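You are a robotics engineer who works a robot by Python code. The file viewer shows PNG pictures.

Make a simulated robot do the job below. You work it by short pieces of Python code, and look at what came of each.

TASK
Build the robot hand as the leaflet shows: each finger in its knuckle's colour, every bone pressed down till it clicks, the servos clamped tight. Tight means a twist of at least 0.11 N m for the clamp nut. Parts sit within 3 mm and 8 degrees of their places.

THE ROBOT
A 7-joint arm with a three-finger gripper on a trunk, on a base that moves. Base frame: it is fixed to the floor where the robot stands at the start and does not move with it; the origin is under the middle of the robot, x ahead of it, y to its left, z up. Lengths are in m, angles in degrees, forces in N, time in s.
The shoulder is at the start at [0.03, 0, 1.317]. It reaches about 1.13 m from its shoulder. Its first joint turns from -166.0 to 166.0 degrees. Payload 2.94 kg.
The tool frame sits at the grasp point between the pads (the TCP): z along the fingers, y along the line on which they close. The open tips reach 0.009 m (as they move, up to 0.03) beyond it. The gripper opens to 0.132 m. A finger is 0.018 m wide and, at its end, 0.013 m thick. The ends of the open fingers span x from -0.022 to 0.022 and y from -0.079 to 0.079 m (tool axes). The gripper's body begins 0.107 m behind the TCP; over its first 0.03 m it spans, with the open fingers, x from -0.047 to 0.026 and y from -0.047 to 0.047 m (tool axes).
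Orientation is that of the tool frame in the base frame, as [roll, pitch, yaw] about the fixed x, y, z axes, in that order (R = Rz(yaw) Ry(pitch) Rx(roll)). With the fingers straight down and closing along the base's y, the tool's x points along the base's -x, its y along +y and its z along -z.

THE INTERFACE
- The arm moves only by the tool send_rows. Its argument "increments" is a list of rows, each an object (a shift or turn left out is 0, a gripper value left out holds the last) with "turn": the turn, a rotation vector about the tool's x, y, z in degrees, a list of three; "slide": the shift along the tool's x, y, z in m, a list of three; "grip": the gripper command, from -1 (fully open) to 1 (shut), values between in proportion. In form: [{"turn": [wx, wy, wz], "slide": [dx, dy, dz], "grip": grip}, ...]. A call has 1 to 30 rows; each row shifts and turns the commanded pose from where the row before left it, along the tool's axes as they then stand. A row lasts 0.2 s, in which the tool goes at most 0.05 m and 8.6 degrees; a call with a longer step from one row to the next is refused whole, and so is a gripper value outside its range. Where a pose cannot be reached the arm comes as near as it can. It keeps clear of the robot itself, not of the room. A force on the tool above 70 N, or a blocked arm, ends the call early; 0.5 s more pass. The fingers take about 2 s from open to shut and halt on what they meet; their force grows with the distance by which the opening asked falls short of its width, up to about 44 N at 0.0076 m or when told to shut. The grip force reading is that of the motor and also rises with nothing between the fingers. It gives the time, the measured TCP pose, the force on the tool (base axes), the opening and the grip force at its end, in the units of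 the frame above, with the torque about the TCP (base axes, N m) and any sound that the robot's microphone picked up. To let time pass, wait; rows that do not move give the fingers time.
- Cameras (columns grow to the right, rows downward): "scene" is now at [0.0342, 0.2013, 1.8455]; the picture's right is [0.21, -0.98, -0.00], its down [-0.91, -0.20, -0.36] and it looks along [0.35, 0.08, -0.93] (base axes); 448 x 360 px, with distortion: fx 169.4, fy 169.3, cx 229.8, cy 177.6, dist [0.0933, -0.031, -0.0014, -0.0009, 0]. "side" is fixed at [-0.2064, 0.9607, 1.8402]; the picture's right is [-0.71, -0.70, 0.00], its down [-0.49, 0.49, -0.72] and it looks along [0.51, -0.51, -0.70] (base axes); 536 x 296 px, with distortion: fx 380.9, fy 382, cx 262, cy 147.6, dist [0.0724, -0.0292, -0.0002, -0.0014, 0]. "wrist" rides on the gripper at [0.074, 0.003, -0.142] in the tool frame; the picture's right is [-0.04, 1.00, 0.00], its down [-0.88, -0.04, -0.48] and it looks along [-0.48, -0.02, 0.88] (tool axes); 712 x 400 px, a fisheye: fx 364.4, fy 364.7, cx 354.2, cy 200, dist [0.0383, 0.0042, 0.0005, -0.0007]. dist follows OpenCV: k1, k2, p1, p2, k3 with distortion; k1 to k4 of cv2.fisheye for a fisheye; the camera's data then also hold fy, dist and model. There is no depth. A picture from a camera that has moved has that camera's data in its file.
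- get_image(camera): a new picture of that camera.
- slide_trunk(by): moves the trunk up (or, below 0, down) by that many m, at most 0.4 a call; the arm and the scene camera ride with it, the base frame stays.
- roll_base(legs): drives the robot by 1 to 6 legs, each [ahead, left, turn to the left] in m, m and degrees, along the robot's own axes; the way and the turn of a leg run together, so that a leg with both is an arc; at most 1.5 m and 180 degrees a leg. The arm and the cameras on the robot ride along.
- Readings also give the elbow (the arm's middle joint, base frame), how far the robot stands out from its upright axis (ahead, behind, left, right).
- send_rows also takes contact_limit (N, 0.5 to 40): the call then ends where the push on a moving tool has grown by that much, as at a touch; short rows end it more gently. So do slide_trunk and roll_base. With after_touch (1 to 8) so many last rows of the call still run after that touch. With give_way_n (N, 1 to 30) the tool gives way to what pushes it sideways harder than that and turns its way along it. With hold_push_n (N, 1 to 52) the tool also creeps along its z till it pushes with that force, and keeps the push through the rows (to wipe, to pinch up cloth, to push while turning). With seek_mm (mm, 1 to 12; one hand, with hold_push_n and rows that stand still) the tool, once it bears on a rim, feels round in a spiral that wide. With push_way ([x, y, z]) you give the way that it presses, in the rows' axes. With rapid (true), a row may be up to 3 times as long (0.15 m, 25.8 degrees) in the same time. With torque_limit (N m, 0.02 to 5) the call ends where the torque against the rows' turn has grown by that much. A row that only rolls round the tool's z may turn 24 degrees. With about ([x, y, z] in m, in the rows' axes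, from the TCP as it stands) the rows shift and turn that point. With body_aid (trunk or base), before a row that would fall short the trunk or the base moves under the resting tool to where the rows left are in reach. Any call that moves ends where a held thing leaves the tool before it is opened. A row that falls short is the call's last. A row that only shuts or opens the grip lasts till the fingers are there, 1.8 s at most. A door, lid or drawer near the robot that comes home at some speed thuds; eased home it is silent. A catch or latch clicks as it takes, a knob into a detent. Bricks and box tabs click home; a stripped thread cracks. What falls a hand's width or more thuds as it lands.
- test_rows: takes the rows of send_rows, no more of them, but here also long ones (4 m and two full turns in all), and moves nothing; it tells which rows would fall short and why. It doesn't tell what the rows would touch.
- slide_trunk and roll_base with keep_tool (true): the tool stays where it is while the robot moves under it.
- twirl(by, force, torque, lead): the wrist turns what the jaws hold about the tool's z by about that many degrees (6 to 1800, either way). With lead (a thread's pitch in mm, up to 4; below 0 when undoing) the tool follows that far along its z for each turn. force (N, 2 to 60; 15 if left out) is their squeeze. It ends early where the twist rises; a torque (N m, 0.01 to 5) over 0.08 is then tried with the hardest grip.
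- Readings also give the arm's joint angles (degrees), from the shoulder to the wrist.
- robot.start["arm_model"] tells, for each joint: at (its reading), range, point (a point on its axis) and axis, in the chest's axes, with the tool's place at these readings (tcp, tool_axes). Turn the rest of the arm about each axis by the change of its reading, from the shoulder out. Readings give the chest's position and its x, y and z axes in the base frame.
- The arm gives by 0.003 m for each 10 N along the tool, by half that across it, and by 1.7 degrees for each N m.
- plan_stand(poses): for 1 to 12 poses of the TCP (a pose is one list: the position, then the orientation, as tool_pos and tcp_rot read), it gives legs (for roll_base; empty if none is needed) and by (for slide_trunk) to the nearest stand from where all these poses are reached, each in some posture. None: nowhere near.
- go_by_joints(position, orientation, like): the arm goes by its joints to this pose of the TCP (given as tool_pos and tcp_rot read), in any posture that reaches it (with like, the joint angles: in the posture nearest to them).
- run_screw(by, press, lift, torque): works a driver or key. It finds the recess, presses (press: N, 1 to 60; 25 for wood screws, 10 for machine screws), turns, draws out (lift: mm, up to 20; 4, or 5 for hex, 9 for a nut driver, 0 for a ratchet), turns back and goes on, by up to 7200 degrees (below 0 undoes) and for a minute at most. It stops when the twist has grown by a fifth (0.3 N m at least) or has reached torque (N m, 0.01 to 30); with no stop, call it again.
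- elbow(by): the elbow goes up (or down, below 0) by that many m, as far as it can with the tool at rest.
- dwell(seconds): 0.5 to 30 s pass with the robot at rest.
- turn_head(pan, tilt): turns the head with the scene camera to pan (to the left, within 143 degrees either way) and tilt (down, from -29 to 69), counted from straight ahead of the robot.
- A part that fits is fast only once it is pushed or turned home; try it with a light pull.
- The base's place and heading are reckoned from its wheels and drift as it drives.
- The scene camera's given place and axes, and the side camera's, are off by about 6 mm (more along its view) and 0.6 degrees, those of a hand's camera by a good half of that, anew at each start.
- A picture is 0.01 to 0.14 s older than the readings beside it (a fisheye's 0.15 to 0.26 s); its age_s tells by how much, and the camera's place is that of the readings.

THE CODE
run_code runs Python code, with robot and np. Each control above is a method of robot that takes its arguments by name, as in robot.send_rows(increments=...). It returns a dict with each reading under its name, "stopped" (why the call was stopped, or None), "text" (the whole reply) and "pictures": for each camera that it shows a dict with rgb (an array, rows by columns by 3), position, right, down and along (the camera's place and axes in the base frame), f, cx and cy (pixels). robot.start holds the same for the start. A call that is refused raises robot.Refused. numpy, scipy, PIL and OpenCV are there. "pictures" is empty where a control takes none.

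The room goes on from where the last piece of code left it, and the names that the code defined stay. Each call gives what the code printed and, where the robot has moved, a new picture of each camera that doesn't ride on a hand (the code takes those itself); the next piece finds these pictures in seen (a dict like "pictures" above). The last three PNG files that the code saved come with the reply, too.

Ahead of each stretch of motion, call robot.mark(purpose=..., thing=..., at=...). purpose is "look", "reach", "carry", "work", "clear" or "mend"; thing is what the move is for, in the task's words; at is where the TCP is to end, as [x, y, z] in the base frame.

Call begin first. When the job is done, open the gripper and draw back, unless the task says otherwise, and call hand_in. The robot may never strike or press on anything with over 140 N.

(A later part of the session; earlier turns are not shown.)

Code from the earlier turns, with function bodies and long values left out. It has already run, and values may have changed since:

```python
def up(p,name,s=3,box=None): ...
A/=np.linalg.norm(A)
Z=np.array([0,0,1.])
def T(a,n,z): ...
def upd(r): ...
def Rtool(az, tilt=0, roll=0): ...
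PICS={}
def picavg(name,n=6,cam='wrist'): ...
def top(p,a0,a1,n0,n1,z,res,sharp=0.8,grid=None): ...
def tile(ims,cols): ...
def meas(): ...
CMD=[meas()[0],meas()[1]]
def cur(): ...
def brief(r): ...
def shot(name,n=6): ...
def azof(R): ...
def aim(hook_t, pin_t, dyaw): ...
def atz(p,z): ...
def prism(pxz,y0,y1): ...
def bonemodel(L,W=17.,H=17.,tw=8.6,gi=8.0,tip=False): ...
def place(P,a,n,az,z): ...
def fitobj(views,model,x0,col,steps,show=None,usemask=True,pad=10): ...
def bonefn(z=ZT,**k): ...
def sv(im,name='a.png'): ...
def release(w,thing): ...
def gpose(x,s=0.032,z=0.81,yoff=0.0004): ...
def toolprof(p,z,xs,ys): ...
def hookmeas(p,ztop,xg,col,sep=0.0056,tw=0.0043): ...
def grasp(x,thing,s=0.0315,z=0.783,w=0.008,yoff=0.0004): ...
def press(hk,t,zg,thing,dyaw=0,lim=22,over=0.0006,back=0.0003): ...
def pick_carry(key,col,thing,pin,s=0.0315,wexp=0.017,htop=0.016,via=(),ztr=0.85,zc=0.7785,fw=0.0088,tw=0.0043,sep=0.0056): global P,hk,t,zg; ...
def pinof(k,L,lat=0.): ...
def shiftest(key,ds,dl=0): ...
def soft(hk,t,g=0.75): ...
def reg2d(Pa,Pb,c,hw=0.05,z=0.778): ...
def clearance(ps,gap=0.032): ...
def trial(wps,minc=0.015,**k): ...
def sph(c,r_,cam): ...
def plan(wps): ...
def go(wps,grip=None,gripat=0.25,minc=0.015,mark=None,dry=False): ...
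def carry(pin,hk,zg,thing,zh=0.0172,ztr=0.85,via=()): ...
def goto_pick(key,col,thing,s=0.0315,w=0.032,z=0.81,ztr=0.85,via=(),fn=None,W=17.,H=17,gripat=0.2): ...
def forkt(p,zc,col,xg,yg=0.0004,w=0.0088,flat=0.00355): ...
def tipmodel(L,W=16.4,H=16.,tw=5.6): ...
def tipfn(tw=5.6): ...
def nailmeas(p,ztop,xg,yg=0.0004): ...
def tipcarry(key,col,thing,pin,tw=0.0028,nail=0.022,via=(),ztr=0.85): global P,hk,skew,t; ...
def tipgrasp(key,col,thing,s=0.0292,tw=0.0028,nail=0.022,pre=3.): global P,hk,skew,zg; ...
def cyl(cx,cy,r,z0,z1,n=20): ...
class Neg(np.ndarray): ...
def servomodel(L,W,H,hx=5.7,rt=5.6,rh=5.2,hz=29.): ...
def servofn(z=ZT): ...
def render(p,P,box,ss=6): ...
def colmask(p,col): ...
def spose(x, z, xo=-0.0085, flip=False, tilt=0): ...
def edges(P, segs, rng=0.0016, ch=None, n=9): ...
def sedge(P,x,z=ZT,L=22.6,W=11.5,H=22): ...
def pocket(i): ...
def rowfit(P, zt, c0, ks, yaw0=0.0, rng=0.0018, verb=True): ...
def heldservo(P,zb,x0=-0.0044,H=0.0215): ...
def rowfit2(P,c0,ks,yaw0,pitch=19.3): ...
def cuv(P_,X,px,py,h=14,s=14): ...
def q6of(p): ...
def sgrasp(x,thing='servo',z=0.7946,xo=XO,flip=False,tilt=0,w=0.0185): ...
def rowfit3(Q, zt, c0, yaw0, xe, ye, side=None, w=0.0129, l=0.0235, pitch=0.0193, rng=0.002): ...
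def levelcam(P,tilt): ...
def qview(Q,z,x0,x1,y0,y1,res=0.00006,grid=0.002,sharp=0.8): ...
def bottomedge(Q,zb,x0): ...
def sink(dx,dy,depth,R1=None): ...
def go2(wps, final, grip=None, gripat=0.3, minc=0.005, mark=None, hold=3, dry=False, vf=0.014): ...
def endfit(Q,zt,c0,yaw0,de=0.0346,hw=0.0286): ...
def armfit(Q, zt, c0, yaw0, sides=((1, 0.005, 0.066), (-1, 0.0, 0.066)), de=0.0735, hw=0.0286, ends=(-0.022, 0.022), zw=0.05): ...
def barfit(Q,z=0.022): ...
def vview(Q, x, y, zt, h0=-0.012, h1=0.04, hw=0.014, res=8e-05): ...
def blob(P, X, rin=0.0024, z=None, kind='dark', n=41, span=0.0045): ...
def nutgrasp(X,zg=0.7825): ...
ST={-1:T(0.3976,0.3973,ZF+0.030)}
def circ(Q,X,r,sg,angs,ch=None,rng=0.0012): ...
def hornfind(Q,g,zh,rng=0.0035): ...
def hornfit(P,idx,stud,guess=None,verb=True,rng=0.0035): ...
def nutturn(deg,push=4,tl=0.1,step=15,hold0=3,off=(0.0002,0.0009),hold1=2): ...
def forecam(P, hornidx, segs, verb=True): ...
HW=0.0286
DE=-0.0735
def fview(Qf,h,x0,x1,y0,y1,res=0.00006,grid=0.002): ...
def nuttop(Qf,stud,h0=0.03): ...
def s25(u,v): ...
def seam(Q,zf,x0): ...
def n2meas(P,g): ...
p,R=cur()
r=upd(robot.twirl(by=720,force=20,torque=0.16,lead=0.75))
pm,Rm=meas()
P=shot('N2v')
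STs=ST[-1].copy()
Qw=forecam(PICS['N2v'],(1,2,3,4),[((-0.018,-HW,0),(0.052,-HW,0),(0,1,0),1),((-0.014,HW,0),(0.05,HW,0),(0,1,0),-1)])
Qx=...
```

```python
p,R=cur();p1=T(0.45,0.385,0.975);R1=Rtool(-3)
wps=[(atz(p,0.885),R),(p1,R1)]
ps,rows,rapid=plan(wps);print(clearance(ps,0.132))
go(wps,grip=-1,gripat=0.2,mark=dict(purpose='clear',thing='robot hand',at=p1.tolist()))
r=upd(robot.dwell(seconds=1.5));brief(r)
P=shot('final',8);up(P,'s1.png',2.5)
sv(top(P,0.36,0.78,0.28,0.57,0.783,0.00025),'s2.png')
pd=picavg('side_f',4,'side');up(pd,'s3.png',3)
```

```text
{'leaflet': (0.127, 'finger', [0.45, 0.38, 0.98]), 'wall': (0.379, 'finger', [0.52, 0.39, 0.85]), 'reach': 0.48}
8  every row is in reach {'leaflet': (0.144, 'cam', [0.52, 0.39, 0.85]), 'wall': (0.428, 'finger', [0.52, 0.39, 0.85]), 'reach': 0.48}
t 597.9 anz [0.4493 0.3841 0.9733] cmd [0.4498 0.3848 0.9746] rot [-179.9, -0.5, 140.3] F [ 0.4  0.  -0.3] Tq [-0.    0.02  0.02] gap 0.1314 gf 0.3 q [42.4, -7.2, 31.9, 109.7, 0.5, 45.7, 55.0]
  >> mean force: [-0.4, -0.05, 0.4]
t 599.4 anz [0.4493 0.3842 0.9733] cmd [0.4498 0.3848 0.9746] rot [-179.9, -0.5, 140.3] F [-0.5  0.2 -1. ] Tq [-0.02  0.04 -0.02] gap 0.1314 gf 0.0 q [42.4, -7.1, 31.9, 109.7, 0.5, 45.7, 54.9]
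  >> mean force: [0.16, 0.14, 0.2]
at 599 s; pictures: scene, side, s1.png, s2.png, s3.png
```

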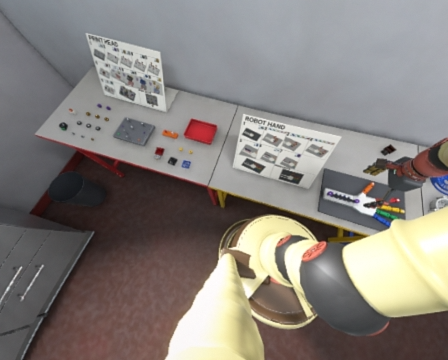

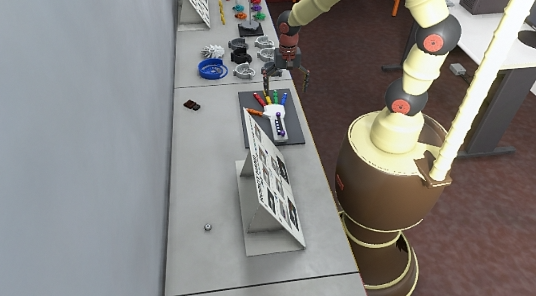

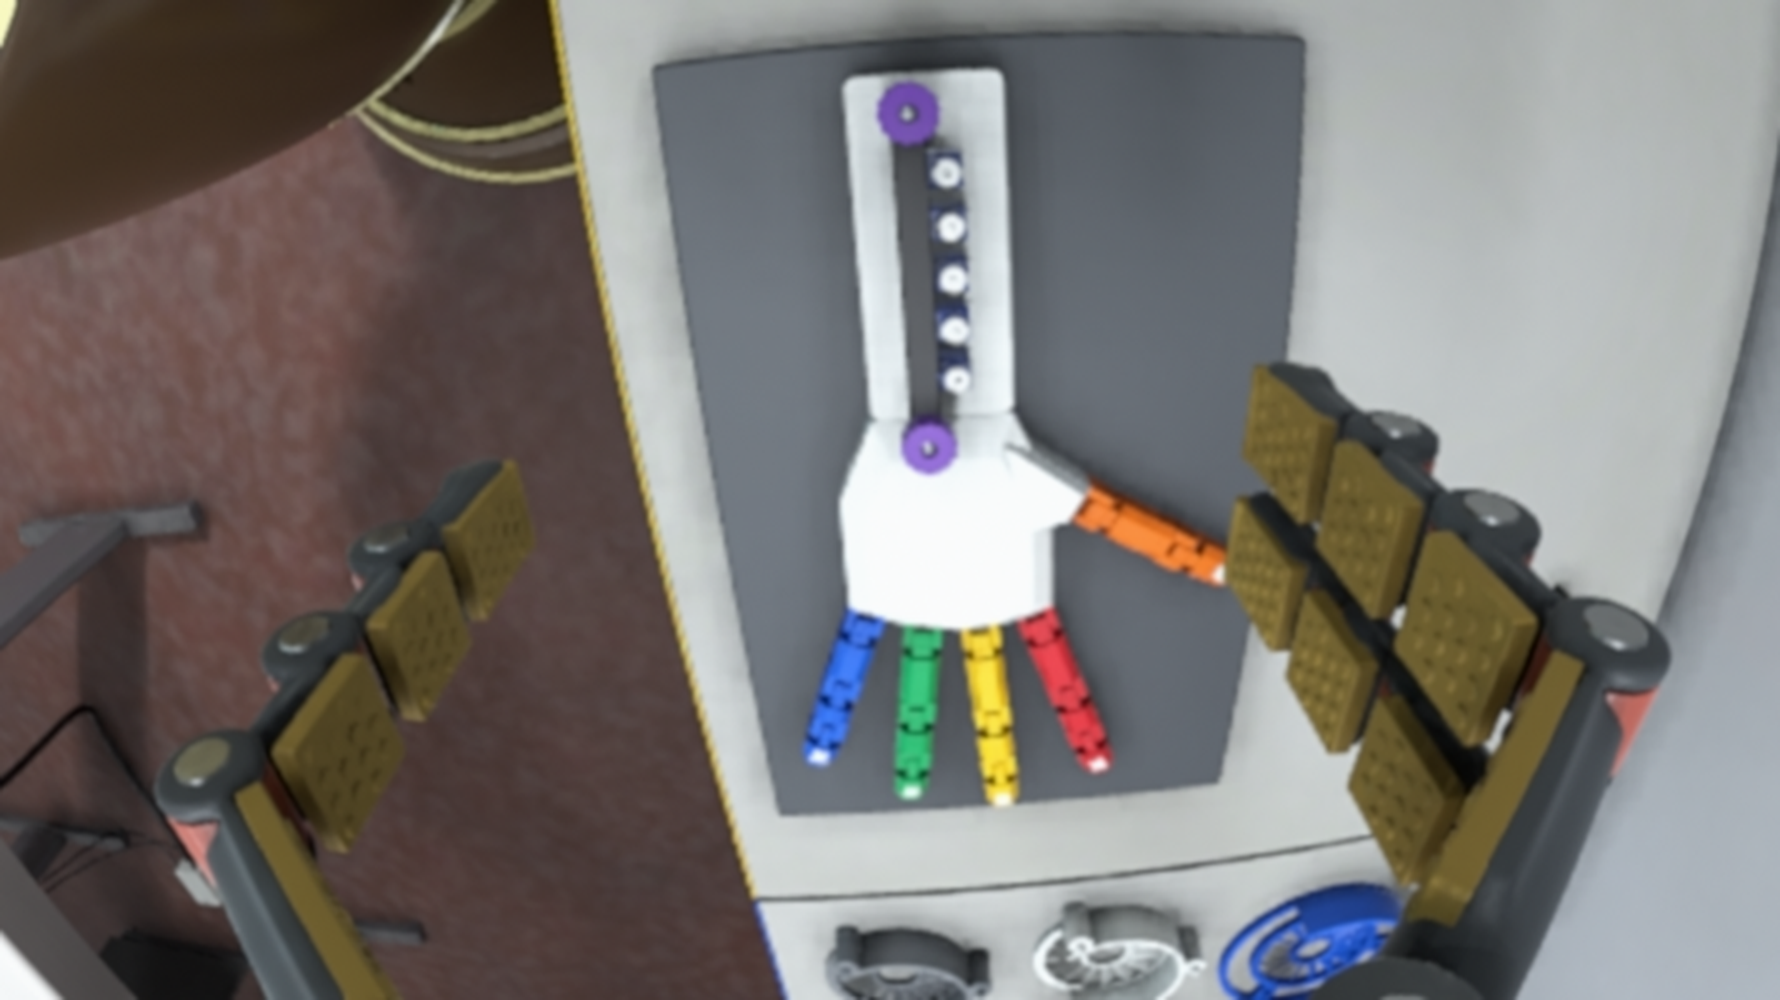

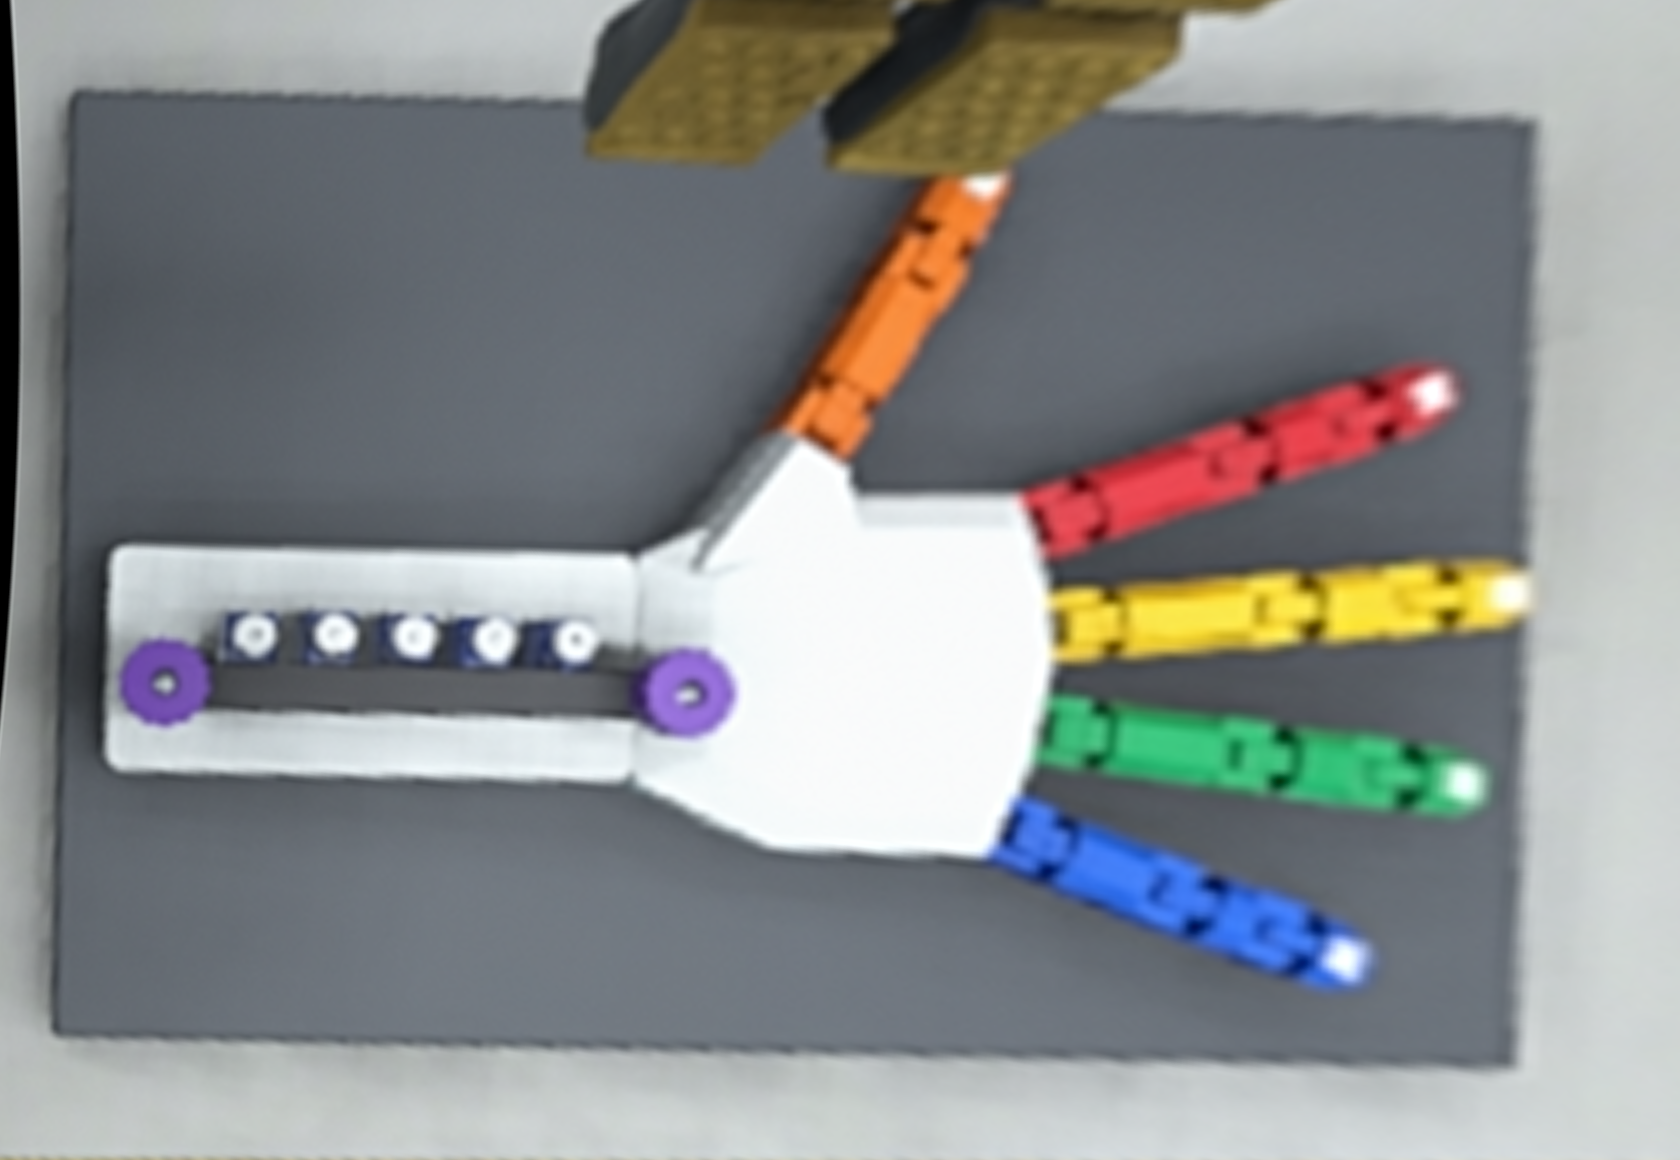

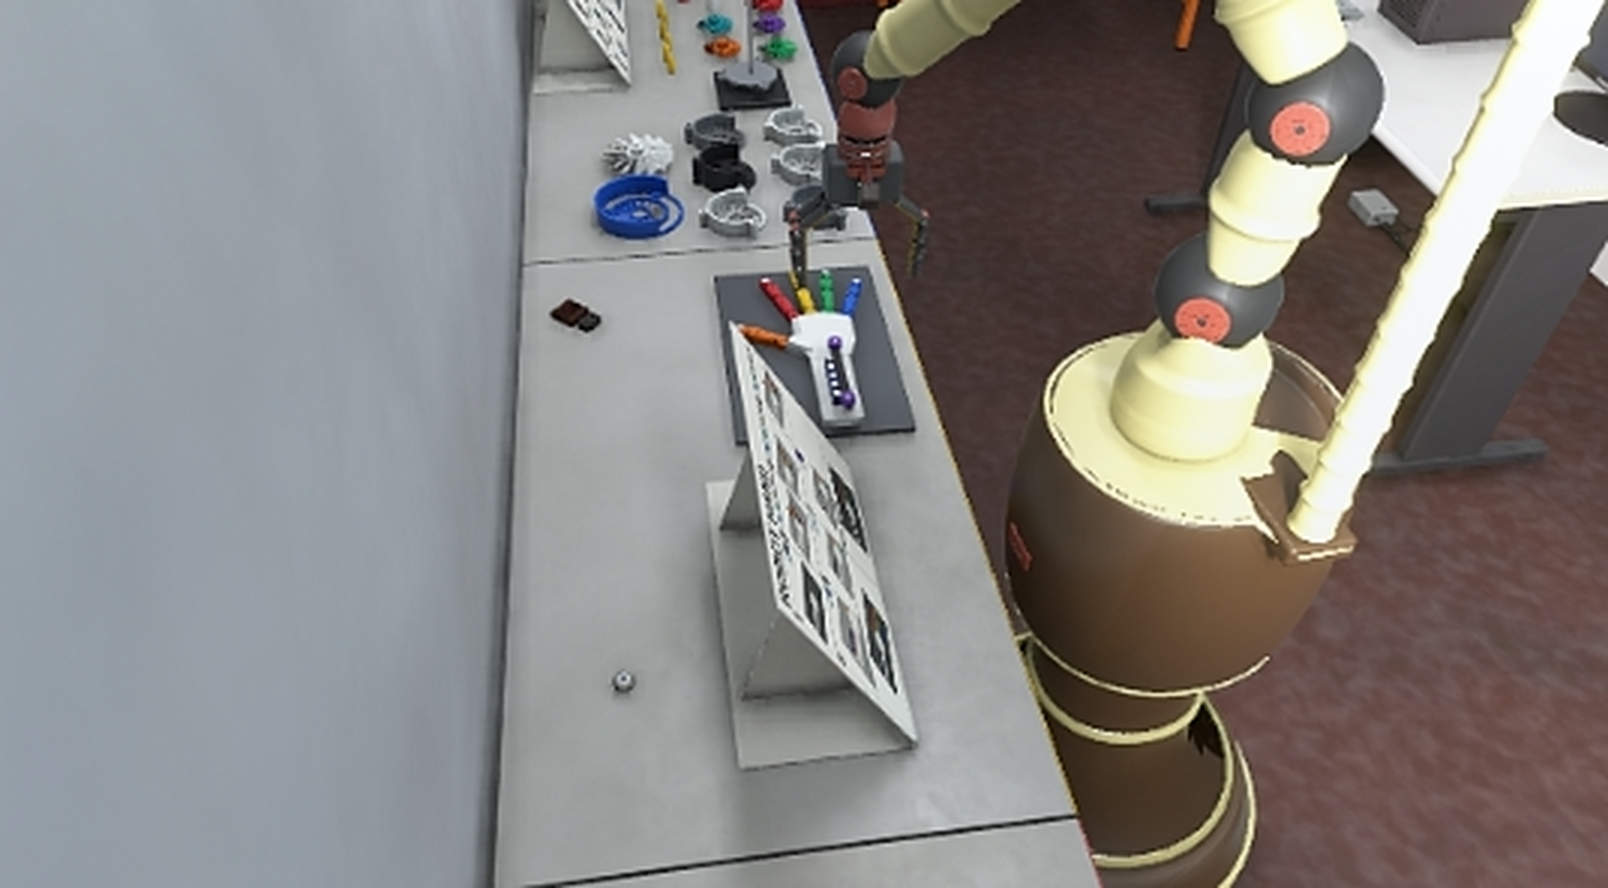

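Request:
hand_in()

```text
Handed in.
```

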